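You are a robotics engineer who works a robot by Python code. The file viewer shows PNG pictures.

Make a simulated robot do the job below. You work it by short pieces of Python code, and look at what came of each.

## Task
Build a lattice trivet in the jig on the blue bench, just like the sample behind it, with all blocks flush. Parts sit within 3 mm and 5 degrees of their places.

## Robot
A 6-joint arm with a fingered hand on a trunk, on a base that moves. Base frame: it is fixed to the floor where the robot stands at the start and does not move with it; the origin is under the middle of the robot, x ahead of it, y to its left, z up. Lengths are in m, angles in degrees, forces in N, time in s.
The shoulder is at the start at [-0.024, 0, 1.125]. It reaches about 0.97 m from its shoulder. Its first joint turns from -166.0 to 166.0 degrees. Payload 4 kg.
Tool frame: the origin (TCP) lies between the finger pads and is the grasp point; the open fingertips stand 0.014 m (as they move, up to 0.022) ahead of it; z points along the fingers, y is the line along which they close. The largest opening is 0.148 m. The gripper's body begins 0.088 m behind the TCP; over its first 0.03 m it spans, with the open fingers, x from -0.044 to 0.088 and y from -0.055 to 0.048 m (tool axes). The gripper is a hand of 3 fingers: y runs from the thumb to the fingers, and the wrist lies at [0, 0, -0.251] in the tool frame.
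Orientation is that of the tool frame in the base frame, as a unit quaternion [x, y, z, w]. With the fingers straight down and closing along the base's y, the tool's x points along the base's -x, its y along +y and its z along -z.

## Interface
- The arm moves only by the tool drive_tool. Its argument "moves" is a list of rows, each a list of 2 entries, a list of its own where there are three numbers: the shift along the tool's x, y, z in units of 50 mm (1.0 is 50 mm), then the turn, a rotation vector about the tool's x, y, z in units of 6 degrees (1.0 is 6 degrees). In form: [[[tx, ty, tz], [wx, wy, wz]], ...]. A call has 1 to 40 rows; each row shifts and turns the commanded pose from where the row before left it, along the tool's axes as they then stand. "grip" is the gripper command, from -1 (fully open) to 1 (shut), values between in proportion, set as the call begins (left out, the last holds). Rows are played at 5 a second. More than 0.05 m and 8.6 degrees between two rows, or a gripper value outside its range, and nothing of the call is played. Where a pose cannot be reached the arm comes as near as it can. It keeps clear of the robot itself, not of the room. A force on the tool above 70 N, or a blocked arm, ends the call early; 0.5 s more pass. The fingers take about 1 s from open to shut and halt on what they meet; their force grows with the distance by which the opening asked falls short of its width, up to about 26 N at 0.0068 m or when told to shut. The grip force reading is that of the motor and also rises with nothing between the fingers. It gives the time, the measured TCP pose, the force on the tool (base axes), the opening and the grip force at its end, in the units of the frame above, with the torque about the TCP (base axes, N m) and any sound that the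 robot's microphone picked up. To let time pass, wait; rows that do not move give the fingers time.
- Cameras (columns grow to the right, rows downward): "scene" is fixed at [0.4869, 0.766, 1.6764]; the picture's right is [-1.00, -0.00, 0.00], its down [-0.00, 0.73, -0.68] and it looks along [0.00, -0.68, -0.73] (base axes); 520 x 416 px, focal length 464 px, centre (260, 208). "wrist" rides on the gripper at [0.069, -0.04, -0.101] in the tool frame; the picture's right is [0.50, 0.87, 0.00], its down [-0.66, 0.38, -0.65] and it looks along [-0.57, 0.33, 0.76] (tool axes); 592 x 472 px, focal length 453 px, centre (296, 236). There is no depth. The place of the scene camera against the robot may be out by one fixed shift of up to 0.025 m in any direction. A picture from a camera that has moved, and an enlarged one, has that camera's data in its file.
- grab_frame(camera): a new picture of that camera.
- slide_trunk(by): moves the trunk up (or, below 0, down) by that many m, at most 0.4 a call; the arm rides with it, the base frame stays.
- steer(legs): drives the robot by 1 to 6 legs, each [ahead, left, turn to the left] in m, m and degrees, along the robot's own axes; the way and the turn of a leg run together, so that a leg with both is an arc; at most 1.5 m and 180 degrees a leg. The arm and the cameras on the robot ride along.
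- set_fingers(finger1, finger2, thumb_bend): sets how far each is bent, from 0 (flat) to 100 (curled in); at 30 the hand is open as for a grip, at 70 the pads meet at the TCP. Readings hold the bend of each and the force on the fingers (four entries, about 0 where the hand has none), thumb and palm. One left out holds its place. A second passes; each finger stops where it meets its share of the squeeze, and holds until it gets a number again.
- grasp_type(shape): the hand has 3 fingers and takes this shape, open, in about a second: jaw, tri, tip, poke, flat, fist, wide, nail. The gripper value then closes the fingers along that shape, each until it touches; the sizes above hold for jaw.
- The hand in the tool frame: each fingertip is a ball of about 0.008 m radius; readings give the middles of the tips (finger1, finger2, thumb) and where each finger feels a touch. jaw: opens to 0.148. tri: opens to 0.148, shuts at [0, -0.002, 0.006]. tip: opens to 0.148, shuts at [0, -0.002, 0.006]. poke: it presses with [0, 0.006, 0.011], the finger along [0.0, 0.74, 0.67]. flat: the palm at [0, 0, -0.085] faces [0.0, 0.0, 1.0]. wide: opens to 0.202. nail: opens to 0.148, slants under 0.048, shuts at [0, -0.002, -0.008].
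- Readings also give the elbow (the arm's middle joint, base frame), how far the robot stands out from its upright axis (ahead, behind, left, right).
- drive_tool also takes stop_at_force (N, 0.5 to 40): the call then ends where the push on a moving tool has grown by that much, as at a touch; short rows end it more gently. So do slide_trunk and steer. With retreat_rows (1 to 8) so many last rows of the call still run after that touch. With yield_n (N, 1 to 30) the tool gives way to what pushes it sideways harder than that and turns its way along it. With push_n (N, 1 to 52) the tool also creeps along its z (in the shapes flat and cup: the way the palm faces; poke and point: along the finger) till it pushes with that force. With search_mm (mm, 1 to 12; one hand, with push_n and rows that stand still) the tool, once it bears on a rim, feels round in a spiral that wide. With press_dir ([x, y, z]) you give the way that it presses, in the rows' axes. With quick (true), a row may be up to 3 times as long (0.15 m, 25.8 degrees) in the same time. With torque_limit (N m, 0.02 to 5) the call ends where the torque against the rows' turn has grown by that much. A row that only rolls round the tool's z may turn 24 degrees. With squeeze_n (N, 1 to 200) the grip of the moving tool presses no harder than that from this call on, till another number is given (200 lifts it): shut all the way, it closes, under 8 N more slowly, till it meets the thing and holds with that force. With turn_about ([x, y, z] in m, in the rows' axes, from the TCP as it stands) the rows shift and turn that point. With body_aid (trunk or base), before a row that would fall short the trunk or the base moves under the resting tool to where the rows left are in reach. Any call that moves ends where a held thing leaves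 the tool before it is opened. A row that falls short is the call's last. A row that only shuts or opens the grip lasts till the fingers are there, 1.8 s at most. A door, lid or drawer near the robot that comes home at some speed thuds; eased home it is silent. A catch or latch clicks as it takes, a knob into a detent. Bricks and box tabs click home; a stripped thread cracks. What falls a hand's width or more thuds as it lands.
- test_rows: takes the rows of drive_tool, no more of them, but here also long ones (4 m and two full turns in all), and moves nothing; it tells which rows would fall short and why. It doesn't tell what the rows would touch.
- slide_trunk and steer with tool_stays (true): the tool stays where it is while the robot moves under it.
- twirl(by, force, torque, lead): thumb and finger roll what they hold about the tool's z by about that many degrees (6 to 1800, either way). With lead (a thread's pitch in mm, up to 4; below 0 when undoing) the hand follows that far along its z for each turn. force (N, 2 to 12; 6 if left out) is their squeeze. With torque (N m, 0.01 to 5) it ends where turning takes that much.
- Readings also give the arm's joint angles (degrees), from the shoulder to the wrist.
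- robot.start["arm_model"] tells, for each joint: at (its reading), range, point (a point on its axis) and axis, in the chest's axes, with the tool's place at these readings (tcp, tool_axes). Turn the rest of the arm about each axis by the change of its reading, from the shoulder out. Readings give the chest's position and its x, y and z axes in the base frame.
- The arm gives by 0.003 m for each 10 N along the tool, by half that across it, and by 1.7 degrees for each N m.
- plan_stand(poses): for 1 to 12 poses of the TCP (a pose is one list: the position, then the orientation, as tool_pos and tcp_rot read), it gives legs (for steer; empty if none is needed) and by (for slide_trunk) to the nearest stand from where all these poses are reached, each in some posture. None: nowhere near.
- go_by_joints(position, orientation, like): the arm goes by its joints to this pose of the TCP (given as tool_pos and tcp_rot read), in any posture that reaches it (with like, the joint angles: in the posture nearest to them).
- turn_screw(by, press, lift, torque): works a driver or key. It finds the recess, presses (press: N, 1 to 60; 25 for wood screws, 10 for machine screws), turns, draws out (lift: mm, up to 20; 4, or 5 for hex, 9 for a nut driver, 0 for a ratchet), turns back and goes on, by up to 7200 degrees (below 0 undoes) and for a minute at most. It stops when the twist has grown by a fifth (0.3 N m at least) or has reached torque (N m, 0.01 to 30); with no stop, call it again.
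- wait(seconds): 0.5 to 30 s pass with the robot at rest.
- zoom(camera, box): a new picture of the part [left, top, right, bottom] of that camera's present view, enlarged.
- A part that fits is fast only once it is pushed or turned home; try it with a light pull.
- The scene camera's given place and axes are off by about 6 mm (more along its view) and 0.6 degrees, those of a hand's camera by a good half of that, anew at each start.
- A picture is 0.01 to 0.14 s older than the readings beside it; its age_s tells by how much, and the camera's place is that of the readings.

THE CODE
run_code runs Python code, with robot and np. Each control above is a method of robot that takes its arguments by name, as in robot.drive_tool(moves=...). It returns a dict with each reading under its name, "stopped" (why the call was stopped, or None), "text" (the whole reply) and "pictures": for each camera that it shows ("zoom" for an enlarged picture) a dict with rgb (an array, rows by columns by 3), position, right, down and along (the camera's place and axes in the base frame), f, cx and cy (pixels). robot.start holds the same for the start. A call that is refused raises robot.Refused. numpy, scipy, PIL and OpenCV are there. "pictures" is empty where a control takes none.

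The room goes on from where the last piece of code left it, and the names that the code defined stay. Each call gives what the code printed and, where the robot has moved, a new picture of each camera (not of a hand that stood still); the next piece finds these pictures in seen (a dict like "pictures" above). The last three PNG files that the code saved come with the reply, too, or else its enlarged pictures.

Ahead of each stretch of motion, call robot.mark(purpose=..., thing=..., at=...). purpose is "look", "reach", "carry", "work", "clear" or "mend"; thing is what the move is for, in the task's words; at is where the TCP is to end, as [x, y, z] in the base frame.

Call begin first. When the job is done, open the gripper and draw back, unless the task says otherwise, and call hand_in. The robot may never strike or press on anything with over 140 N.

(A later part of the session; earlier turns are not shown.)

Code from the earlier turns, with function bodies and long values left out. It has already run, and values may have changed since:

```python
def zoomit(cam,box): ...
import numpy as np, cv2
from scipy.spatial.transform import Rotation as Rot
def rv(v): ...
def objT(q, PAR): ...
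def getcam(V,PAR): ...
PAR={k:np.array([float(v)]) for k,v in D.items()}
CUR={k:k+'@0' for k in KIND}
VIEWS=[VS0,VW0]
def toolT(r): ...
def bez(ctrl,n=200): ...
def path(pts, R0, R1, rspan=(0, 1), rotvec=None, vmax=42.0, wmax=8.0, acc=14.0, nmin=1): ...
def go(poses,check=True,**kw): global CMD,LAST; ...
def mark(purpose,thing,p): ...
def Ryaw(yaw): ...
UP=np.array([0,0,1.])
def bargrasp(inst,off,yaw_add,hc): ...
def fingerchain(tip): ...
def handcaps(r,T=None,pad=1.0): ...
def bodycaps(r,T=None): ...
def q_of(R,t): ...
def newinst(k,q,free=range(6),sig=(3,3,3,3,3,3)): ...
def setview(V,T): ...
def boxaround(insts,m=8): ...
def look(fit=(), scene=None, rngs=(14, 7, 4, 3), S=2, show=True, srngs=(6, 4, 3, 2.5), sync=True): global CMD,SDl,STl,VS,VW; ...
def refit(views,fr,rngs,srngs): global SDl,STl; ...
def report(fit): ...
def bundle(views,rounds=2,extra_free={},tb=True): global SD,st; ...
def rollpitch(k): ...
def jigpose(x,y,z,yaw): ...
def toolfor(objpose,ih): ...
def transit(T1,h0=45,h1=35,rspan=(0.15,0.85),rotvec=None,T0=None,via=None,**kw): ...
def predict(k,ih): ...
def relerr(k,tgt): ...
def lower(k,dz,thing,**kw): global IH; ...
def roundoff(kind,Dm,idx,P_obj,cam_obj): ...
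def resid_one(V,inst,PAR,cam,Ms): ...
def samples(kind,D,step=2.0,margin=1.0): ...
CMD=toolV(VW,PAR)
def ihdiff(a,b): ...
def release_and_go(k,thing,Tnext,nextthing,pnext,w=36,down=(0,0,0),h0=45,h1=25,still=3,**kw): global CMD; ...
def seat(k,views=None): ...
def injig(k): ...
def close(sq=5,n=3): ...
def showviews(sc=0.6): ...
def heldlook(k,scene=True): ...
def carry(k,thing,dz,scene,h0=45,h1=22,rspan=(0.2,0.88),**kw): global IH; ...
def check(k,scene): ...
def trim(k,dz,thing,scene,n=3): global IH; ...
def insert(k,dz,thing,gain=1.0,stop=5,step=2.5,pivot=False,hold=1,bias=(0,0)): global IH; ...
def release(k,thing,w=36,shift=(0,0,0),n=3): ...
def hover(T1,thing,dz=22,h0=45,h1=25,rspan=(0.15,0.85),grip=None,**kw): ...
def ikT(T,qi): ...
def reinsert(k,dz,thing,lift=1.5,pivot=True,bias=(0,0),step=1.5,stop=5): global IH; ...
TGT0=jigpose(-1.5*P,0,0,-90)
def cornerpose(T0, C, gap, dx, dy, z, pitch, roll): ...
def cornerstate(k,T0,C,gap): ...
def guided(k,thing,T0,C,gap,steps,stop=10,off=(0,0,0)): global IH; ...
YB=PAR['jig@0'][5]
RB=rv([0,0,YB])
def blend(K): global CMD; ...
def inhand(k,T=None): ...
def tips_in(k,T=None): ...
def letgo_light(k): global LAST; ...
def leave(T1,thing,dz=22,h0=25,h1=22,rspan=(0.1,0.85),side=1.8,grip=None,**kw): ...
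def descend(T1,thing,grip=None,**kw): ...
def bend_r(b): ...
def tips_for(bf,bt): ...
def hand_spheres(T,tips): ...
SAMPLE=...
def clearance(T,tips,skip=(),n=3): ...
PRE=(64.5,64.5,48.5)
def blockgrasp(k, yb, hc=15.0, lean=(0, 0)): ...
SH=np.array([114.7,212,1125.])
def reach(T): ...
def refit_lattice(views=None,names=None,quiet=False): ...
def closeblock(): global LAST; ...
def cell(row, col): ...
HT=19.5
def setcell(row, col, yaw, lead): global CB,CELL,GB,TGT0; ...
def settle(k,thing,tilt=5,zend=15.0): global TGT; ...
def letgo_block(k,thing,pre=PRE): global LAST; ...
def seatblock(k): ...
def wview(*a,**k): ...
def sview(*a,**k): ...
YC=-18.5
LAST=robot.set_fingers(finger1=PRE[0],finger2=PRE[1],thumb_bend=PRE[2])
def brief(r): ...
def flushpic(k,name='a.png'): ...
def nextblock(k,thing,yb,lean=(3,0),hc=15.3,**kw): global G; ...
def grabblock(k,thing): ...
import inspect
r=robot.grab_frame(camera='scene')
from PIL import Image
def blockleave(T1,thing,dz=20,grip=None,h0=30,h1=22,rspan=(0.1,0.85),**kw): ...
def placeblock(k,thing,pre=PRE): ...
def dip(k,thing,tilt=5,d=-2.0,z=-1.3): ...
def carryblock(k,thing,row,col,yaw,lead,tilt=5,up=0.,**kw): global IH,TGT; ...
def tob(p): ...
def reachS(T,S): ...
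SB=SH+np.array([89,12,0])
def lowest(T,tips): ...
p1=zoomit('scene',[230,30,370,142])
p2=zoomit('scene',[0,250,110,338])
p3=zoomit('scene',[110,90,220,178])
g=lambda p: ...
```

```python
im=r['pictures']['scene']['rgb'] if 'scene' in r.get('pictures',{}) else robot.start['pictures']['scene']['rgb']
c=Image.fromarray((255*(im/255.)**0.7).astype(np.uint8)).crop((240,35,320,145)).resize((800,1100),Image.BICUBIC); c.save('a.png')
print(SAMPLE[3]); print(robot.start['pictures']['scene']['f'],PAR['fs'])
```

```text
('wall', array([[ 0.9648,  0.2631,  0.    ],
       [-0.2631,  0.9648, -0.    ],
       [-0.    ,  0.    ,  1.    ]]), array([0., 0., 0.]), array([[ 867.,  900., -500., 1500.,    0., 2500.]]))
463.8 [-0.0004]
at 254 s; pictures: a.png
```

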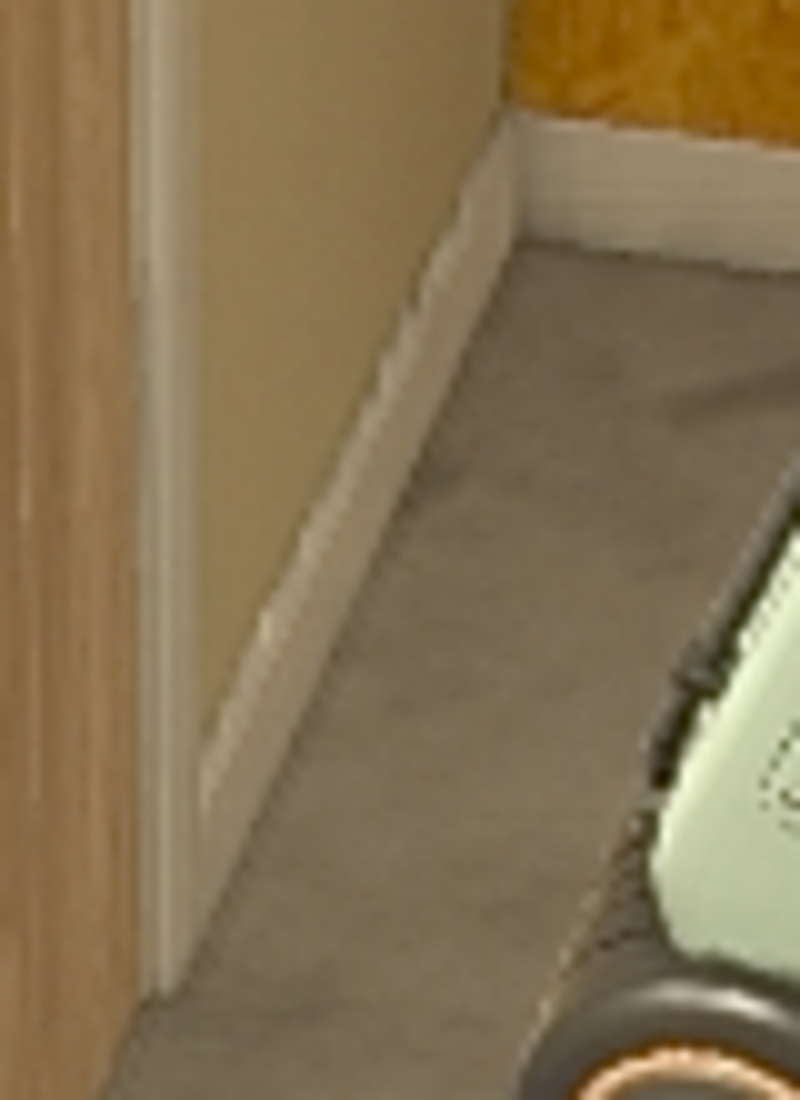

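```python
C0,Rc=getcam(VS,PAR)[:2]
def ray0(x,y): return Rc.T@np.array([(x-260)/463.8,(y-208)/463.8,1.])
def onz(x,y,z): d=ray0(x,y); return C0+d*(z-C0[2])/d[2]
for x,y in [(517,243),(430,440),(330,660),(240,860),(178,985)]:
    print((x,y),tob(onz(240+x/10,35+y/10,0)).round(0))
# bench far edge from the enlarged pictures
for box,pts in (([0,250,110,338],[(7,402),(100,271),(200,131),(290,2)]),([110,90,220,178],[(177,191),(125,266)])):
    for x,y in pts: print(tob(onz(box[0]+x*110/520,box[1]+y*110/520,859.5)).round(1))
```

```text
(517, 243) [  840. -2055.]
(430, 440) [  840. -1791.]
(330, 660) [  842. -1528.]
(240, 860) [  843. -1313.]
(178, 985) [  847. -1187.]
[861.5 597.4]
[861.5 534.9]
[861.2 461.3]
[861.9 386.6]
[859.6 -58.4]
[859.   14.1]
at 254 s; pictures: none, as the robot has not moved
```

```python
AM=robot.start['arm_model']
from scipy.optimize import least_squares
def fk(q,chest,CA):
    R_=np.eye(3); t_=np.zeros(3)
    for j in range(7):
        a=np.array(AM['axis'][j]); 
        if np.linalg.norm(a)<.5: continue
        Rj=rv(a/np.linalg.norm(a)*(q[j]-AM['at'][j])); p=np.array(AM['point'][j])*1000
        t_=t_+R_@(p-Rj@p); R_=R_@Rj
    return chest+CA@(R_@(np.array(AM['tcp'])*1000)+t_), CA@R_@np.array(AM['tool_axes']).T
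CH=np.array(LAST['chest position'])*1000; CA=np.array(LAST['chest axes']).T
p_,R_=fk(LAST['joint angles'],CH,CA); T_=toolT(LAST); print(p_-T_[0],np.degrees(Rot.from_matrix(R_@T_[1].T).as_rotvec()), LAST['robot x, y, heading'])
def ik(T,chest,CA=CA):
    w=T[0]-T[1][:,2]*251-chest; az=np.degrees(np.arctan2(w[1],w[0])); yb=np.degrees(np.arctan2(T[1][1,1],T[1][0,1]))-90
    yb=(yb+250)%360-250
    q0=np.array([-az,30,100,0,40,-86+az-yb])
    def f(x):
        p,R=fk(np.r_[x[:2],0,x[2:]],chest,CA); return np.r_[p-T[0],Rot.from_matrix(R@T[1].T).as_rotvec()*300]
    s=least_squares(f,q0); return np.r_[s.x.round(0),round(np.linalg.norm(s.fun),1)]
print(ik(T_,CH),LAST['joint angles'])
def grasp2(k,yb,hc=15.6,lean=(3,0),dyaw=0,off=(0,0)):
    q=PAR[CUR[k]]; Ro,to=objT(q,PAR); y=q[5]+90*np.round((yb+YB-q[5])/90); Rg=Ryaw(y+dyaw)@rv([lean[0],lean[1],0])
    return to+UP*hc+Ryaw(y)@np.r_[off,0]-Rg@np.array([0,YC,6.0]),Rg
def placeposes(k,Gk,row,col,yaw,lead):
    Ro,to=objT(PAR[CUR[k]],PAR); c,g=cell(row,col); T0=jigpose(c[0],c[1],0,yaw); Rr=rv([0,0,yaw]); s=np.round(Rr.T@np.r_[lead,0]); C=s*18.03; out=[]
    for z,t in ((24.5,5),(15.5,0)):
        Rn,tn=cornerpose(T0,C,(.5,.5),-1,-1,z,t,t); out.append((tn+Rn@Ro.T@(Gk[0]-to),Rn@Ro.T@Gk[1]))
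    return out
for step in ([76,12],[76,-5]):
  ch=CH+np.r_[step,0]; print('step',step,tob(SH+np.r_[step,0]))
  for k,Gk,pl in (('B2',grasp2('B2',0),(0,1,180,(1,1))),('B1',grasp2('B1',0,lean=(3,-9),dyaw=4,off=(4,0)),(0,2,90,(1,-1))),('B6',grasp2('B6',0,lean=(3,-6)),(0,3,-90,(1,-1))),('B6',grasp2('B6',0,lean=(3,-6)),(0,3,-90,(-1,-1))),('B6',grasp2('B6',0,lean=(3,-8),dyaw=-3),(0,3,-90,(1,-1)))):
    print(k,reachS(Gk,SH+np.r_[step,0]),ik(Gk,ch),clearance(Gk,tips_for(PRE[0],PRE[2]),skip=[k,'B2'],n=2))
    for T in placeposes(k,Gk,*pl): print('     ',pl,reachS(T,SH+np.r_[step,0]),ik(T,ch))
for x,y in [(357.5,167.5),(335,290),(311,414)]: print(tob(onz(x,y,859.5)).round(0))
```

```text
[ 0.75   -0.2854 -1.6115] [ 0.0289  0.0713 -0.1931] [0.1362, 0.2131, 0.3]
[  6.  18. 125.   1.  33.   9.   0.] [5.8, 18.8, 0.0, 125.1, 1.0, 33.1, 9.0]
step [76, 12] [125.042  266.2837]
B2 683 [ -5.  58.  51.  -4.  65. -76.   0.] [(12.6, 'B1', 'tip1'), (15.9, 'board', 'prox2')]
      (0, 1, 180, (1, 1)) 370 [  2.  15. 131. -11.  34. -67.   0.]
      (0, 1, 180, (1, 1)) 341 [  5.  14. 136.  -6.  24. -75.   0.]
B1 691 [ -4.  60.  46.  -6.  58. -76.   0.] [(7.0, 'wall', 'prox1'), (31.1, 'sbase', 'tip2')]
      (0, 2, 90, (1, -1)) 389 [ 15.  17. 127.  -4.  36.  -2.   0.]
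      (0, 2, 90, (1, -1)) 365 [ 12.  16. 131. -16.  29.  14.   0.]
B6 675 [  36.   58.   54.    4.   56. -110.    0.] [(32.5, 'wall', 'prox1'), (61.9, 'board', 'palm')]
      (0, 3, -90, (1, -1)) 351 [  36.   14.  134.   26.   34. -223.    0.]
      (0, 3, -90, (1, -1)) 320 [  34.   13.  140.   29.   23. -226.    0.]
B6 675 [  36.   58.   54.    4.   56. -110.    0.] [(32.5, 'wall', 'prox1'), (61.9, 'board', 'palm')]
      (0, 3, -90, (-1, -1)) 307 [  40.   12.  142.   47.   25. -248.    0.]
      (0, 3, -90, (-1, -1)) 321 [  34.   13.  139.   29.   23. -226.    0.]
B6 668 [  36.   56.   57.    5.   52. -107.    0.] [(31.9, 'wall', 'prox1'), (61.6, 'board', 'palm')]
      (0, 3, -90, (1, -1)) 351 [  38.   15.  134.   28.   35. -224.    0.]
      (0, 3, -90, (1, -1)) 320 [  35.   13.  140.   34.   24. -228.    0.]
step [76, -5] [129.515  249.8827]
B2 684 [ -6.  58.  50.  -4.  65. -74.   0.] [(12.6, 'B1', 'tip1'), (15.9, 'board', 'prox2')]
      (0, 1, 180, (1, 1)) 369 [ -0.  15. 131. -11.  34. -65.   0.]
      (0, 1, 180, (1, 1)) 340 [  2.  13. 136.  -6.  24. -71.   0.]
B1 692 [ -6.  60.  46.  -7.  58. -74.   0.] [(7.0, 'wall', 'prox1'), (31.1, 'sbase', 'tip2')]
      (0, 2, 90, (1, -1)) 385 [ 13.  16. 128.  -4.  36.   1.   0.]
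      (0, 2, 90, (1, -1)) 363 [  9.  16. 132. -16.  29.  17.   0.]
B6 666 [  35.   56.   58.    4.   54. -109.    0.] [(32.5, 'wall', 'prox1'), (61.9, 'board', 'palm')]
      (0, 3, -90, (1, -1)) 341 [  34.   13.  136.   26.   33. -222.    0.]
      (0, 3, -90, (1, -1)) 311 [  31.   12.  141.   30.   22. -224.    0.]
B6 666 [  35.   56.   58.    4.   54. -109.    0.] [(32.5, 'wall', 'prox1'), (61.9, 'board', 'palm')]
      (0, 3, -90, (-1, -1)) 297 [  37.   10.  144.   49.   24. -247.    0.]
      (0, 3, -90, (-1, -1)) 312 [  31.   12.  141.   30.   22. -224.    0.]
B6 658 [  35.   54.   61.    4.   50. -106.    0.] [(31.9, 'wall', 'prox1'), (61.6, 'board', 'palm')]
      (0, 3, -90, (1, -1)) 341 [  35.   14.  136.   29.   34. -222.    0.]
      (0, 3, -90, (1, -1)) 311 [  33.   12.  141.   34.   23. -226.    0.]
[265. -61.]
[262. 328.]
[263. 584.]
at 254 s; pictures: none, as the robot has not moved
```

```python
v151=[v for v in VIEWS if v['name']=='w151'][0]; print(v151.keys()); cw=getcam(v151,PAR); print(cw)
p=zoomit('scene',[330,190,520,342]); print(p['rgb'].shape)
a=v151['pic']['rgb']; print(a.shape)
A=Image.fromarray(a).resize((592,472)); B=Image.fromarray(p['rgb']).resize((1040,832),Image.LANCZOS)
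W=Image.new('RGB',(592+1040,832)); W.paste(A,(0,0)); W.paste(B,(592,0)); W.save('a.png')
```

```text
dict_keys(['name', 'type', 'pic', 'R0', 'insts', 'tcp', 'caps', 'r', 'skip', 'cmd', 'sv', 'img', 'meas'])
(array([ 498.8547,  187.6827, 1011.8006]), array([[ 0.2646, -0.7388, -0.6198],
       [-0.9629, -0.2382, -0.1272],
       [-0.0537,  0.6305, -0.7744]]), np.float64(905.7033949003377), 592.0, 472.0)
(416, 520, 3)
(944, 1184, 3)
at 254 s; pictures: a.png
```

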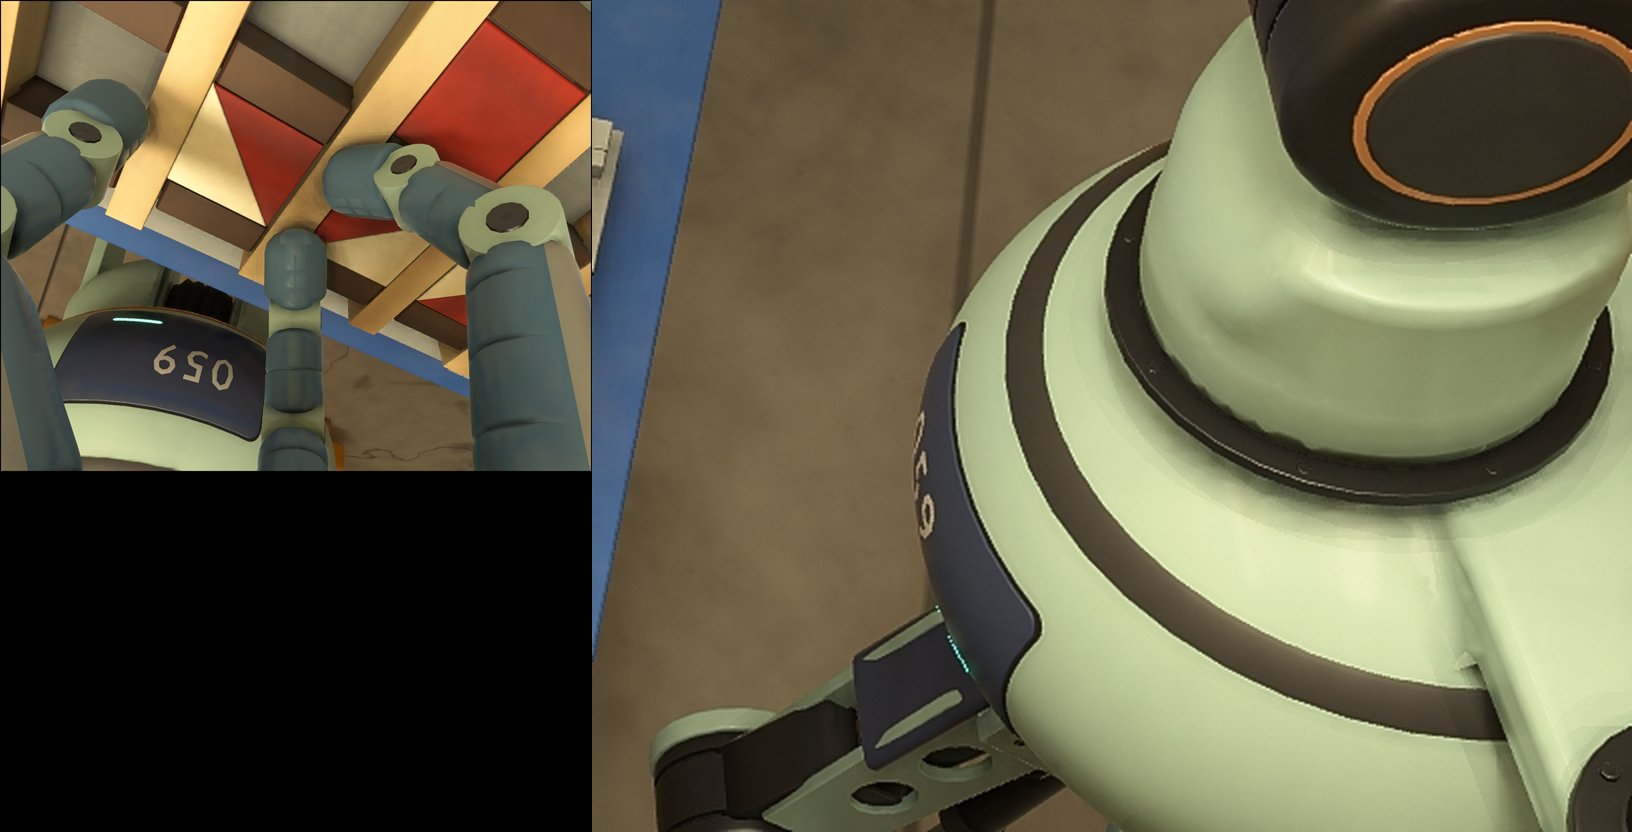

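```python
def tri(Cs,ds):
    A_=np.zeros((3,3)); b_=np.zeros(3)
    for C_,d_ in zip(Cs,ds):
        d_=d_/np.linalg.norm(d_); M=np.eye(3)-np.outer(d_,d_); A_+=M; b_+=M@C_
    X=np.linalg.solve(A_,b_); return X,[round(float(np.linalg.norm(np.cross(X-C_,d_/np.linalg.norm(d_)))),1) for C_,d_ in zip(Cs,ds)]
rw=lambda x,y: cw[1].T@np.array([(x-296)/452.85,(y-236)/452.85,1.])
rs=lambda x,y: ray0(330+(x-592)*190/1040,190+y*190/1040)
for nm,a_,b_ in (('9',(164,361),(927,520)),('5',(192,367),(920,472)),('led',(114,319),(968,670))):
    X,e=tri([cw[0],C0],[rw(*a_),rs(*b_)]); print(nm,X.round(0),tob(X).round(0),e)
def pose7(T): return [*(T[0]/1000).round(4).tolist(),*Rot.from_matrix(T[1]).as_quat().round(4).tolist()]
GB1=grasp2('B1',0,lean=(3,-9),dyaw=4,off=(4,0)); GB2=grasp2('B2',-90,lean=(2,0)); GB6=grasp2('B6',0,lean=(3,-3))
plans=(('B1',GB1,(0,2,90,(1,-1)),['B1']),('B2',GB2,(0,3,-90,(1,1)),['B1','B2']),('B6',GB6,(0,1,180,(1,1)),['B6']))
for step in ([72,5],[80,10]):
  ch=CH+np.r_[step,0]; print('step',step,tob(SH+np.r_[step,0]))
  for k,Gk,pl,sk in plans:
    print(k,reachS(Gk,SH+np.r_[step,0]),ik(Gk,ch),clearance(Gk,tips_for(PRE[0],PRE[2]),skip=sk,n=3))
    for T in placeposes(k,Gk,*pl): print('     ',pl,reachS(T,SH+np.r_[step,0]),ik(T,ch))
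ps=[pose7(Gk) for k,Gk,pl,sk in plans]+[pose7(placeposes(k,Gk,*pl)[1]) for k,Gk,pl,sk in plans]
print(robot.plan_stand(poses=ps)['text'])
```

```text
9 [341. 320. 932.] [245. 398.] [92.5, 92.5]
5 [344. 302. 934.] [253. 382.] [95.4, 95.4]
led [339. 370. 928.] [230. 446.] [93.6, 93.6]
step [72, 5] [123.0248 258.4778]
B1 696 [ -5.  61.  44.  -6.  59. -76.   0.] [(6.0, 'B2', 'tip0'), (7.0, 'wall', 'prox1'), (31.1, 'sbase', 'tip2')]
      (0, 2, 90, (1, -1)) 391 [ 14.  17. 127.  -4.  36.  -0.   0.]
      (0, 2, 90, (1, -1)) 368 [ 10.  17. 131. -16.  29.  15.   0.]
B2 708 [-2. 65. 36.  0. 74. 10.  0.] [(8.9, 'wall', 'housing'), (17.9, 'board', 'palm'), (36.7, 'sbase', 'mid1')]
      (0, 3, -90, (1, 1)) 363 [ 18.  15. 132.  -9.  31. -84.   0.]
      (0, 3, -90, (1, 1)) 340 [ 22.  14. 136.   2.  23. -99.   0.]
B6 687 [  35.   60.   48.    3.   62. -108.    0.] [(30.0, 'wall', 'prox1'), (61.1, 'board', 'palm'), (72.5, 'lattice', 'palm')]
      (0, 1, 180, (1, 1)) 361 [  1.  14. 132. -14.  31. -63.   0.]
      (0, 1, 180, (1, 1)) 332 [  4.  13. 138.  -9.  20. -70.   0.]
step [80, 10] [129.4273 265.4066]
B1 687 [ -4.  59.  48.  -6.  57. -76.   0.] [(6.0, 'B2', 'tip0'), (7.0, 'wall', 'prox1'), (31.1, 'sbase', 'tip2')]
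      (0, 2, 90, (1, -1)) 385 [ 15.  16. 128.  -4.  36.  -1.   0.]
      (0, 2, 90, (1, -1)) 361 [ 11.  16. 132. -16.  28.  14.   0.]
B2 699 [-2. 62. 42.  0. 71. 10.  0.] [(8.9, 'wall', 'housing'), (17.9, 'board', 'palm'), (36.7, 'sbase', 'mid1')]
      (0, 3, -90, (1, 1)) 357 [ 19.  14. 133.  -9.  31. -85.   0.]
      (0, 3, -90, (1, 1)) 335 [  23.   13.  137.    3.   22. -100.    0.]
B6 684 [  36.   59.   50.    3.   61. -109.    0.] [(30.0, 'wall', 'prox1'), (61.1, 'board', 'palm'), (72.5, 'lattice', 'palm')]
      (0, 1, 180, (1, 1)) 353 [  2.  13. 134. -14.  30. -64.   0.]
      (0, 1, 180, (1, 1)) 324 [  5.  12. 139.  -9.  19. -71.   0.]
legs: [[0.15, 0.0, 0.0]]
by: -0.1
at 254 s; pictures: scene, wrist
```

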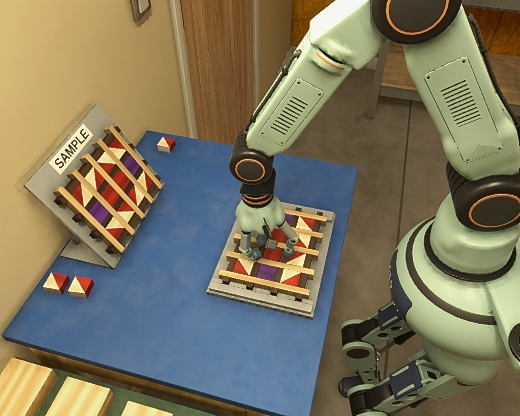

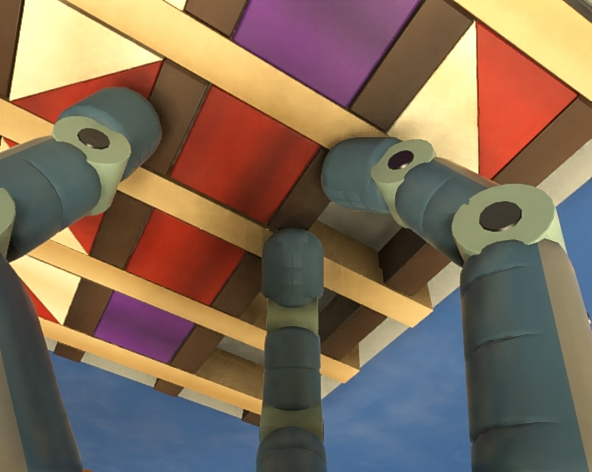

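```python
def ray0(x,y): return Rc@np.array([(x-260)/463.8,(y-208)/463.8,1.])
rw=lambda x,y: cw[1]@np.array([(x-296)/452.85,(y-236)/452.85,1.])
for nm,a_,b_ in (('9',(164,361),(927,520)),('5',(192,367),(920,472)),('led',(114,319),(968,670))):
    X,e=tri([cw[0],C0],[rw(*a_),rs(*b_)]); print(nm,X.round(0),tob(X).round(0),e)
for x,y in [(517,243),(430,440),(330,660),(240,860),(178,985),(140,1005),(100,1095)]: print('skirting',tob(onz(240+x/10,35+y/10,0)).round(0))
for box,pts in (([0,250,110,338],[(7,402),(100,271),(200,131),(290,2)]),([110,90,220,178],[(177,191),(125,266)])):
    for x,y in pts: print('far edge',tob(onz(box[0]+x*110/520,box[1]+y*110/520,859.5)).round(1))
for x,y in [(357.5,167.5),(335,290),(311,414)]: print('front edge',tob(onz(x,y,859.5)).round(0))
# check with the near-top corner of B1 seen in the enlarged picture
print(tob(onz(203*110/520,250+173*110/520,879)), [tob(objT(PAR[CUR['B1']],PAR)[1]+objT(PAR[CUR['B1']],PAR)[0]@np.array([-18,-18,0]))])
```

```text
9 [217. 215. 829.] [153. 265.] [0.1, 0.1]
5 [217. 195. 830.] [158. 245.] [1.4, 1.4]
led [203. 261. 793.] [127. 306.] [0.6, 0.6]
skirting [  855. -2049.]
skirting [  855. -1786.]
skirting [  857. -1523.]
skirting [  857. -1308.]
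skirting [  861. -1184.]
skirting [  877. -1160.]
skirting [  877. -1076.]
far edge [868.8 599. ]
far edge [868.9 536.3]
far edge [868.7 462.5]
far edge [869.5 387.7]
far edge [867.6 -58. ]
far edge [866.9  14.6]
front edge [271. -58.]
front edge [268. 330.]
front edge [268. 586.]
[840.8979 491.0786] [array([841.0111, 491.6479])]
at 254 s; pictures: none, as the robot has not moved
```

```python
SAMPLE[3][3][0,0]=872.
mark('reach','red and cream block',GB1[0])
Tm=(RB@np.array([555,440,859.5+88]),GB1[1])
a=CMD[0]; b=Tm[0]
go(path(bez([a,np.r_[a[:2],b[2]+5],np.r_[a[:2],b[2]+5],b]),CMD[1],Tm[1],rspan=(0.15,1.0),vmax=42,acc=12))
if LAST['stopped'] is None:
    T_before=toolT(LAST); xy0=LAST['robot x, y, heading']
    LAST=robot.steer(legs=[[0.082,0.010,0]]); print(LAST['text'])
```

```text
17 rows
  t=258.1 F [0.1, -0.6, 0.7] ff [0.1, 0.0, 0.0] bend [64.0, 64.0, 48.0]  []
clock: 259.5
tool_pos: [0.7362, 0.2879, 0.9478]
tcp_rot: [0.062, 0.995, -0.032, 0.075]
wrist_force: [-0.3, -0.3, -0.2]
moment: [-0.01, 0.03, -0.01]
gripper_width: 0.0458
finger_force: 0.1
shape: fingers
bend: [64.0, 64.0, 48.0]
finger forces: [0.0, 0.0, 0.0, 0.1, 0.1, 0.0]
fingertips: [[0.017, 0.009, 0.0056], [-0.0159, 0.0107, 0.0064], [-0.0003, -0.0493, 0.0066]]
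joint angles: [-9.8, 26.4, 0.0, 101.6, -11.3, 37.4, -64.9]
elbow: [0.4337, 0.2555, 1.4128]
trunk travel left (down, up): [-0.275, 0.042]
robot x, y, heading: [0.2236, 0.2211, 0.3]
stands out: [0.569, 0.277, 0.346, 0.26]
chest position: [0.1671, 0.2213, 1.1301]
chest axes: [[0.9911, -0.002, -0.1328], [0.002, 1.0, -0.0001], [0.1328, -0.0002, 0.9911]]
stops so far: 1
at 260 s; pictures: scene, wrist
```

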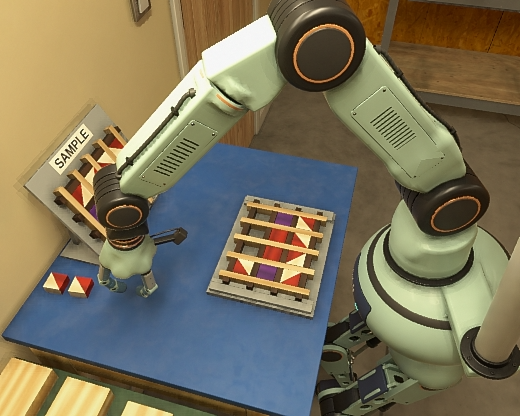

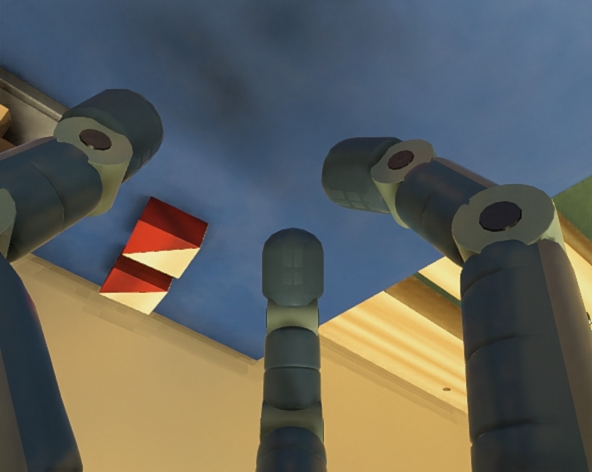

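```python
CH=np.array(LAST['chest position'])*1000; CA=np.array(LAST['chest axes']).T; SH=CH+CA@np.array([30,0,0.]); print(SH,tob(SH))
CMD=toolT(LAST); print(CMD[0]-(T_before[0]+np.r_[np.array(LAST['robot x, y, heading'][:2])*1000-np.array(xy0[:2])*1000,0]))
look(scene=['jig','B1','B2'],rngs=(30,18,10,5,3),srngs=(6,4,3,3,2.5)); print({k:v for k,v in STl.items() if k[0]==VW['name']}); refit_lattice(views=[VS])
```

```text
[ 196.833  221.24  1126.116] [131.6851 265.2346]
[-4.3  1.  -0.2]
w213 vision-cmd [ 1.98 -0.66 -0.27] [-0.11  0.01  0.06] corr [ 0.77 -0.1   0.3  -0.04  0.02  0.07] sd [0.22 0.17 0.28 0.08 0.06 0.05]
   poor: {('s214', 'L2@243'): (218, 2.9, 0.31)}
{('w213', 'B1@0'): (126, 0.4665127541188865, 0.9126984126984127), ('w213', 'B2@0'): (176, 0.42696900651696235, 0.9829545454545454)}
lattice {'D1': [25.55, -0.08, -90.04], 'D2': [75.57, 1.14, -90.02], 'D3': [-25.03, 1.14, -90.07], 'D4': [-75.13, 1.11, -89.96], 'L1': [0.29, 100.04, 0.02], 'L2': [0.31, 50.24, -180.0], 'L3': [0.27, -0.43, -179.98], 'L5': [0.34, -50.12, -0.06], 'L4': [0.28, -100.42, 0.07]}
at 260 s; pictures: a.png
```

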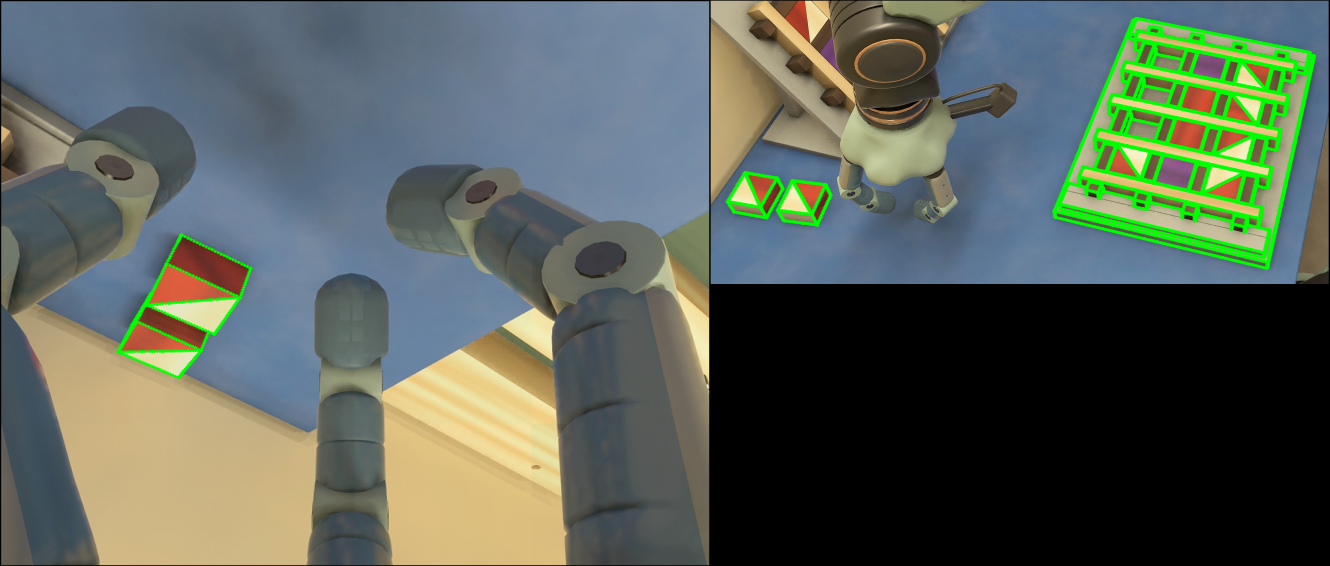

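```python
G=grasp2('B1',0,hc=16.0,lean=(3,-8),dyaw=3,off=(3,0)); tp=tips_for(PRE[0],PRE[2]); print(reach(G),clearance(G,tp,skip=['B1'],n=3))
TH=(G[0]-G[1][:,2]*24+RB@np.array([-2.,0,0]),G[1]); a=CMD[0]; b=TH[0]
c1=a+(b-a)*np.array([.8,.8,0]); poses=path(bez([a,c1,b-G[1][:,2]*22,b]),CMD[1],TH[1],vmax=36,acc=9)
for T in poses: print(tob(T[0]).round(0),round(T[0][2]-859.5),clearance(T,tp,n=2))
assert min(clearance(T,tp,n=1)[0][0] for T in poses)>8
mark('reach','red and cream block',G[0]); go(poses)
look(scene=['jig','B1'],rngs=(30,18,10,5,3),srngs=(6,4,3,3,2.5)); blend(0.8); print('   tips',tips_in('B1').tolist(),{k:v for k,v in STl.items() if k[0]==VW['name']})
```

```text
691 [(7.3, 'B2', 'tip0'), (9.2, 'wall', 'prox1'), (31.3, 'sbase', 'tip2')]
[641. 472.] 88 [(95.7, 'lattice', 'tip2'), (105.8, 'sbase', 'tip2')]
[653. 473.] 88 [(86.8, 'lattice', 'tip2'), (96.0, 'B2', 'tip1')]
[673. 476.] 87 [(73.1, 'lattice', 'tip2'), (80.9, 'B2', 'tip1')]
[701. 479.] 86 [(57.2, 'lattice', 'tip2'), (59.5, 'board', 'tip2')]
[732. 482.] 83 [(38.2, 'board', 'tip2'), (45.5, 'lattice', 'mid2')]
[762. 486.] 78 [(24.9, 'board', 'mid2'), (39.7, 'lattice', 'prox2')]
[788. 489.] 70 [(19.5, 'board', 'prox2'), (35.0, 'B2', 'tip0')]
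[805. 491.] 59 [(20.4, 'board', 'prox2'), (22.6, 'wall', 'prox1')]
[812. 492.] 49 [(15.8, 'wall', 'prox1'), (16.5, 'B1', 'tip0')]
[813. 491.] 45 [(12.4, 'B1', 'tip0'), (14.3, 'B2', 'tip0')]
10 rows
  t=262.0 F [0.8, 0.7, 0.5] ff [0.1, 0.0, 0.0] bend [64.0, 64.0, 48.0]  []
w215 vision-cmd [ 0.17 -0.2   0.93] [ 0.19  0.15 -0.1 ] corr [ 1.12 -0.78 -1.16  0.01  0.01 -0.08] sd [0.06 0.05 0.12 0.09 0.07 0.05]
   tips [[26.4, -27.6, 37.3], [-6.2, -31.0, 40.9], [6.4, 29.7, 41.6]] {('w215', 'B1@0'): (144, 0.38607189459153635, 0.9861111111111112), ('w215', 'B2@0'): (76, 0.3318765144399207, 1.0)}
at 262 s; pictures: scene, wrist, a.png
```

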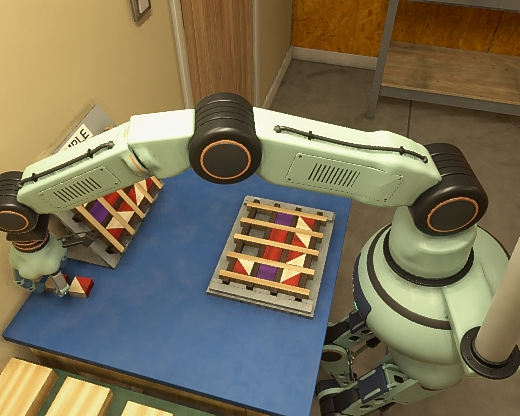

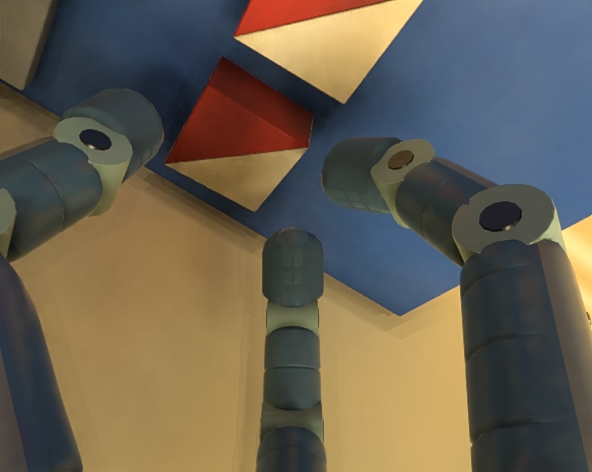

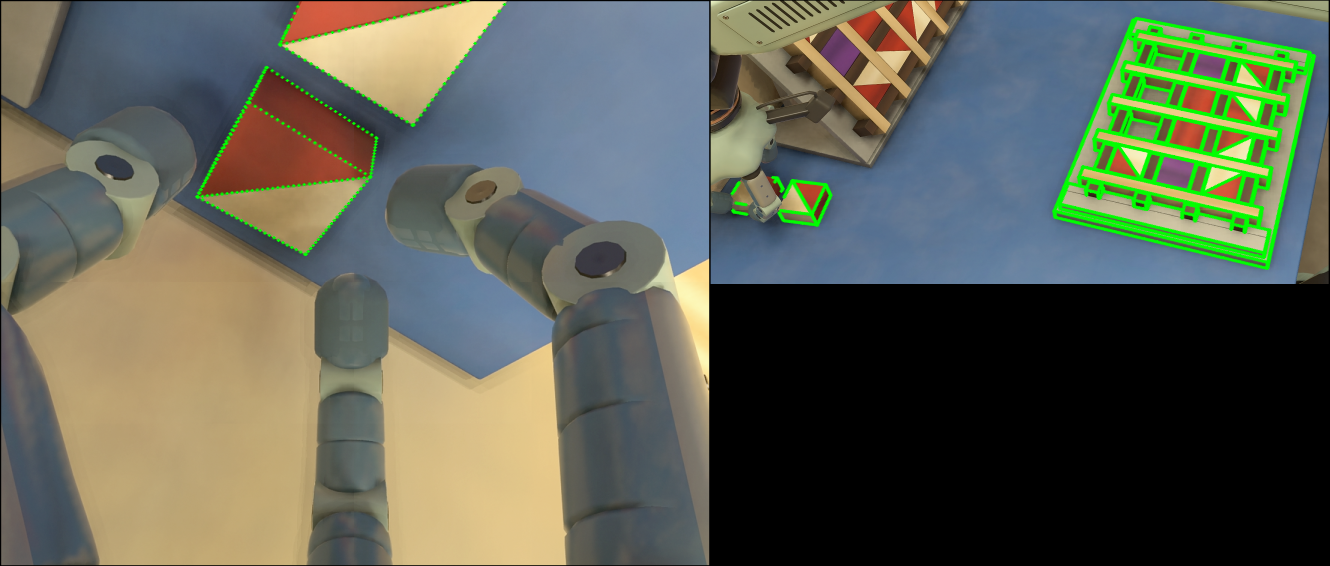

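```python
G=grasp2('B1',0,hc=16.0,lean=(3,-8),dyaw=2.5,off=(1.2,0)); print(reach(G),clearance(G,tp,skip=['B1'],n=3))
mark('reach','red and cream block',G[0])
go(path(np.array([CMD[0],G[0]]),CMD[1],G[1],rspan=(0,.6),vmax=10,acc=5),squeeze_n=8,stop_at_force=6)
assert LAST['stopped'] is None
closeblock(); heldlook('B1'); blend(0.6)
```

```text
693 [(7.0, 'wall', 'prox1'), (8.5, 'B2', 'mid0'), (31.4, 'sbase', 'tip2')]
5 rows
  t=263.5 F [-0.4, 0.3, 0.4] ff [0.1, 0.0, 0.0] bend [64.0, 64.0, 48.0]  []
  t=264.8 F [1.0, -0.6, 0.7] ff [1.9, 2.6, 4.3] bend [68.0, 68.0, 54.0]  []
w217 vision-cmd [-0.95 -0.67  0.18] [ 0.03 -0.34  0.12] corr [ 0.44 -0.75 -0.6   0.02 -0.06  0.11] sd [0.07 0.06 0.13 0.09 0.09 0.07]
   B1@259 [ 918.7   239.82    0.65    1.23   -0.29 -187.02] sd [0.1  0.11 0.15 0.31 0.17 0.21] {'w217': (128, 0.66, 0.96), 's218': (30, 0.56, 0.97)}
   moved [-0.96  1.06  0.65  1.23 -0.29  3.86] pitch(+x end up) -0.14 roll(+y side up) -1.26 tips [[11.5, -25.1, 13.7], [-9.6, -23.2, 16.9], [1.2, 24.0, 14.2]]
at 265 s; pictures: scene, wrist, a.png
```

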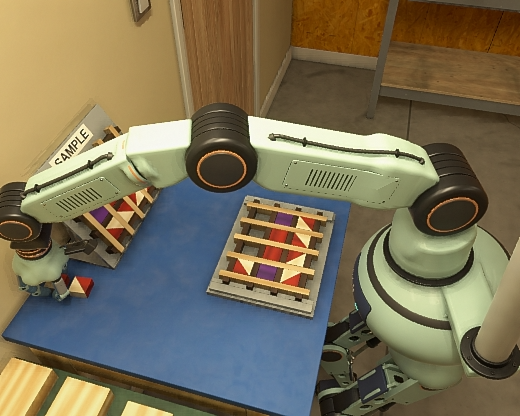

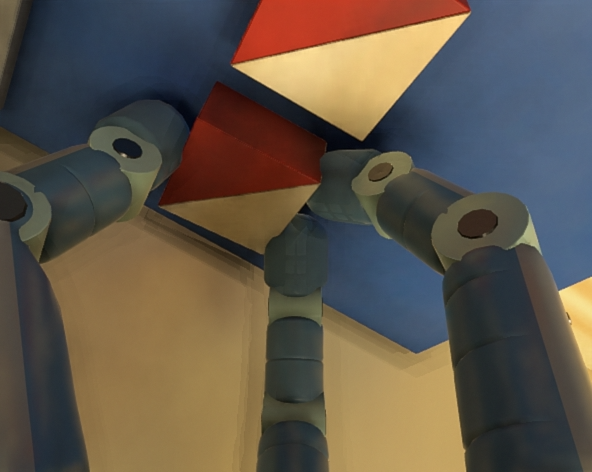

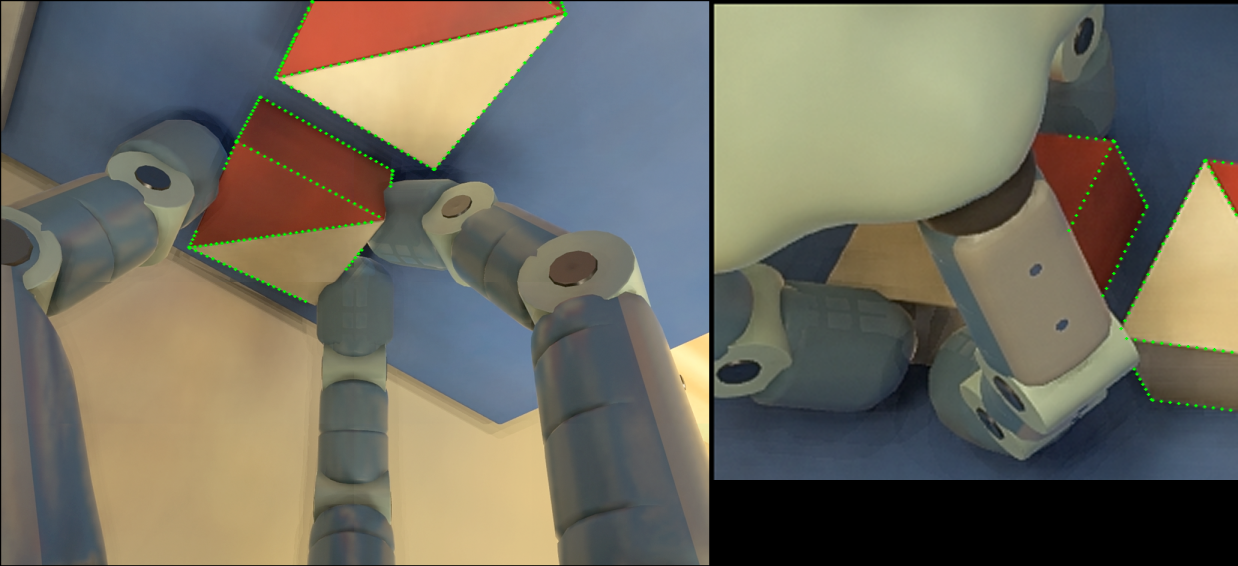

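```python
def carrypath(k,row,col,yaw,lead,up=1.0,tilt=5,**kw):
    setcell(row,col,yaw,lead); T_=cornerpose(TGT0,CB,GB,-1.8,-1.8,HT+4.8+up,tilt,tilt); TH=toolfor(T_,inhand(k)); return transit(TH,vmax=40,acc=10,**kw)
kw=dict(h0=50,h1=22,rspan=(0.25,0.92),via=RB@np.array([590,500,0]))
poses=carrypath('B1',0,2,90,(1,-1),**kw); tips=np.array(LAST['fingertips'])*1000
for T in poses: print(tob(T[0]).round(0),round(T[0][2]-859.5),clearance(T,tips,skip=['B1'],n=2))
assert min(clearance(T,tips,skip=['B1'],n=1)[0][0] for T in poses)>6
s=carryblock('B1','red and cream block',0,2,90,(1,-1),up=1.0,**kw)
```

```text
cell [ 50.55 -25.29] play [0.55 0.42]
[820. 490.] 27 [(9.5, 'wall', 'prox1'), (12.6, 'B2', 'tip0')]
[819. 490.] 42 [(10.3, 'wall', 'prox1'), (20.2, 'B2', 'tip0')]
[809. 491.] 65 [(20.3, 'wall', 'prox1'), (22.0, 'board', 'prox2')]
[778. 490.] 80 [(28.2, 'board', 'mid2'), (43.6, 'lattice', 'prox2')]
[740. 487.] 86 [(42.7, 'board', 'tip2'), (51.4, 'lattice', 'mid2')]
[702. 480.] 88 [(64.7, 'lattice', 'tip2'), (65.3, 'board', 'tip2')]
[673. 470.] 89 [(81.6, 'lattice', 'tip2'), (86.0, 'B2', 'tip1')]
[649. 460.] 89 [(100.4, 'lattice', 'tip2'), (104.4, 'B2', 'mid1')]
[628. 448.] 89 [(108.9, 'jig', 'tip2'), (112.6, 'lattice', 'mid1')]
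[610. 435.] 89 [(90.0, 'jig', 'tip2'), (95.2, 'L1', 'tip2')]
[593. 421.] 89 [(74.7, 'jig', 'tip2'), (76.0, 'L1', 'tip2')]
[578. 406.] 89 [(61.0, 'L1', 'tip2'), (63.6, 'jig', 'tip2')]
[564. 390.] 88 [(50.6, 'L1', 'tip2'), (56.9, 'D2', 'tip2')]
[550. 373.] 87 [(45.9, 'L1', 'tip2'), (48.2, 'D2', 'tip2')]
[537. 354.] 86 [(43.6, 'D2', 'tip2'), (44.5, 'L2', 'tip2')]
[523. 333.] 85 [(42.6, 'L2', 'tip2'), (43.1, 'B3', 'tip2')]
[508. 307.] 84 [(39.2, 'L2', 'tip0'), (42.8, 'D2', 'tip2')]
[493. 277.] 80 [(35.4, 'D2', 'tip0'), (36.1, 'L3', 'tip1')]
[483. 255.] 75 [(29.2, 'L3', 'tip0'), (29.3, 'D2', 'tip0')]
[478. 246.] 64 [(18.8, 'D2', 'tip0'), (19.6, 'L3', 'tip0')]
[478. 245.] 59 [(13.0, 'D2', 'tip0'), (14.1, 'L3', 'tip0')]
cell [ 50.55 -25.29] play [0.55 0.42]
reach 389 turn [  0.8   9.  -98. ]
21 rows
  t=269.4 F [-0.6, 0.5, -0.7] ff [1.9, 2.7, 4.6] bend [68.0, 69.0, 54.0]  []
w219 vision-cmd [-0.68 -0.86 -0.14] [-0.22 -0.21  0.05] corr [-0.29 -1.49  0.07  0.07 -0.03  0.13] sd [0.03 0.03 0.04 0.02 0.03 0.02]
   B1@260 [506.78 115.3   39.52   5.85   3.05  74.77] sd [0.09 0.11 0.13 0.14 0.24 0.16] {'w219': (127, 0.27, 0.99), 's220': (68, 0.62, 0.99)}
   part-target in part axes: d [-1.24  0.32 -0.43] roll,pitch,yaw [-0.52  0.16  0.04]
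   in-hand change [-0.11  0.03  0.29] [-0.27 -0.   -0.02]
cell [ 50.54 -25.29] play [0.54 0.45]
   corner dx,dy,z,pitch,roll,yaw [-0.63 -2.09 24.97  4.84  4.48  0.03]
   tips [[11.7, -25.2, 13.9], [-9.5, -23.3, 17.0], [1.4, 24.0, 14.6]]
at 269 s; pictures: scene, wrist, a.png
```

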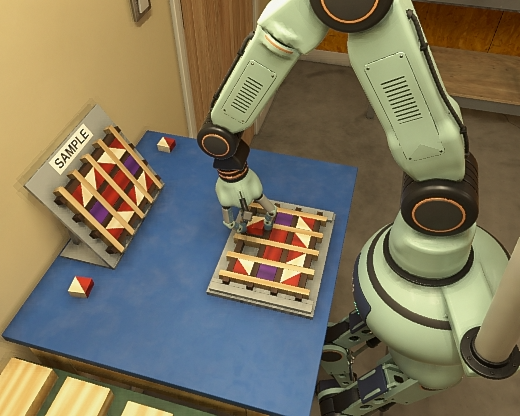

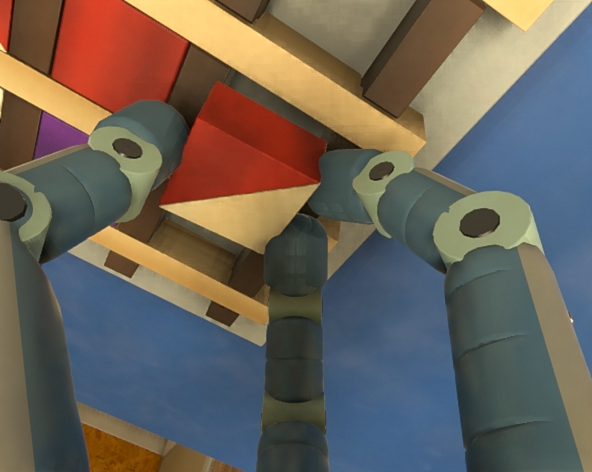

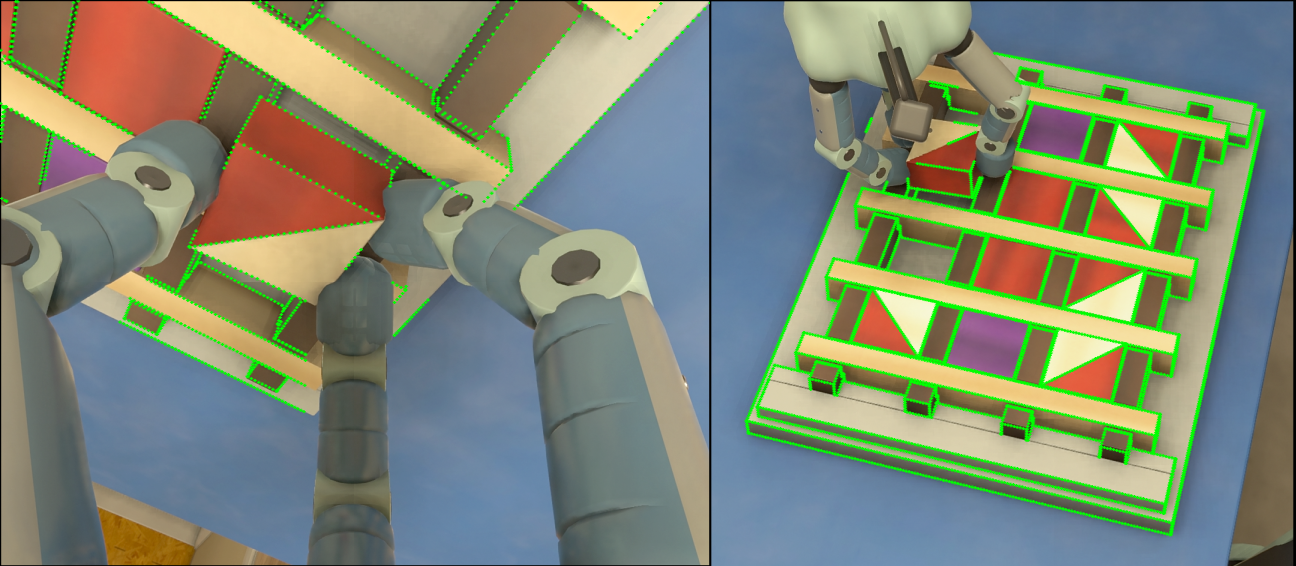

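```python
placeblock('B1','red and cream block')
```

```text
corner dx,dy,z,pitch,roll,yaw [-0.63 -2.09 24.97  4.84  4.48  0.03]
3 rows
  t=270.3 F [0.3, -0.4, 0.0] ff [2.0, 2.8, 4.5] bend [68.0, 69.0, 54.0]  []
w221 vision-cmd [-0.03  0.6   0.38] [0.17 0.09 0.04] corr [ 0.84  0.59 -0.01  0.02 -0.05  0.06] sd [0.03 0.02 0.04 0.02 0.03 0.02]
   B1@270 [507.2  117.35  33.45   6.43   3.74  74.72] sd [0.09 0.11 0.13 0.14 0.24 0.16] {'w221': (128, 0.28, 0.98), 's222': (74, 0.54, 0.89)}
   part-target in part axes: d [ 0.31 -0.08 -6.65] roll,pitch,yaw [ 0.3  -0.22 -0.02]
   in-hand change [ 0.11 -0.07 -0.1 ] [ 0.16 -0.09 -0.07]
   corner dx,dy,z,pitch,roll,yaw [-2.72 -2.3  18.56  5.22  5.3  -0.02]
   zend 16.1
   corner dx,dy,z,pitch,roll,yaw [-2.72 -2.3  18.56  5.22  5.3  -0.02]
5 rows
  t=271.8 F [-0.8, 0.3, 0.1] ff [2.5, 2.7, 5.0] bend [68.0, 69.0, 54.0]  []
w223 vision-cmd [0.25 0.23 0.03] [ 0.3   0.13 -0.13] corr [ 1.23  1.    0.33  0.1  -0.23 -0.02] sd [0.02 0.03 0.04 0.02 0.03 0.02]
   B1@271 [508.55 115.24  27.92   1.    -0.34  74.48] sd [0.1  0.21 0.19 0.18 0.27 0.18] {'w223': (102, 0.26, 0.99), 's224': (35, 0.38, 1.0)}
   part-target in part axes: d [ 0.45 -0.26  0.23] roll,pitch,yaw [-0.06 -1.05 -0.27]
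   in-hand change [ 0.11 -0.05 -0.15] [-0.27 -0.8  -0.14]
   corner dx,dy,z,pitch,roll,yaw [-0.82 -0.37 16.02  1.05 -0.06 -0.27]
  t=273.1 F [-1.1, -0.4, 3.0] ff [2.1, 0.0, 0.0] bend [65.0, 65.0, 48.0]  []
w225 vision-cmd [-0.12 -0.61 -0.07] [0.   0.05 0.01] corr [ 0.54 -0.02 -0.86 -0.03 -0.13  0.04] sd [0.02 0.03 0.05 0.02 0.03 0.02]
   B1@272 [508.1  114.51  11.53  -1.19   0.66  74.2 ] sd [0.1  0.21 0.2  0.22 0.3  0.16] {'w225': (120, 0.52, 0.87), 's226': (35, 0.63, 1.0)}
   part-target in part axes: d [-0.38 -0.02 -0.06] roll,pitch,yaw [ 0.32  1.32 -0.54]
at 273 s; pictures: scene, wrist, a.png
```

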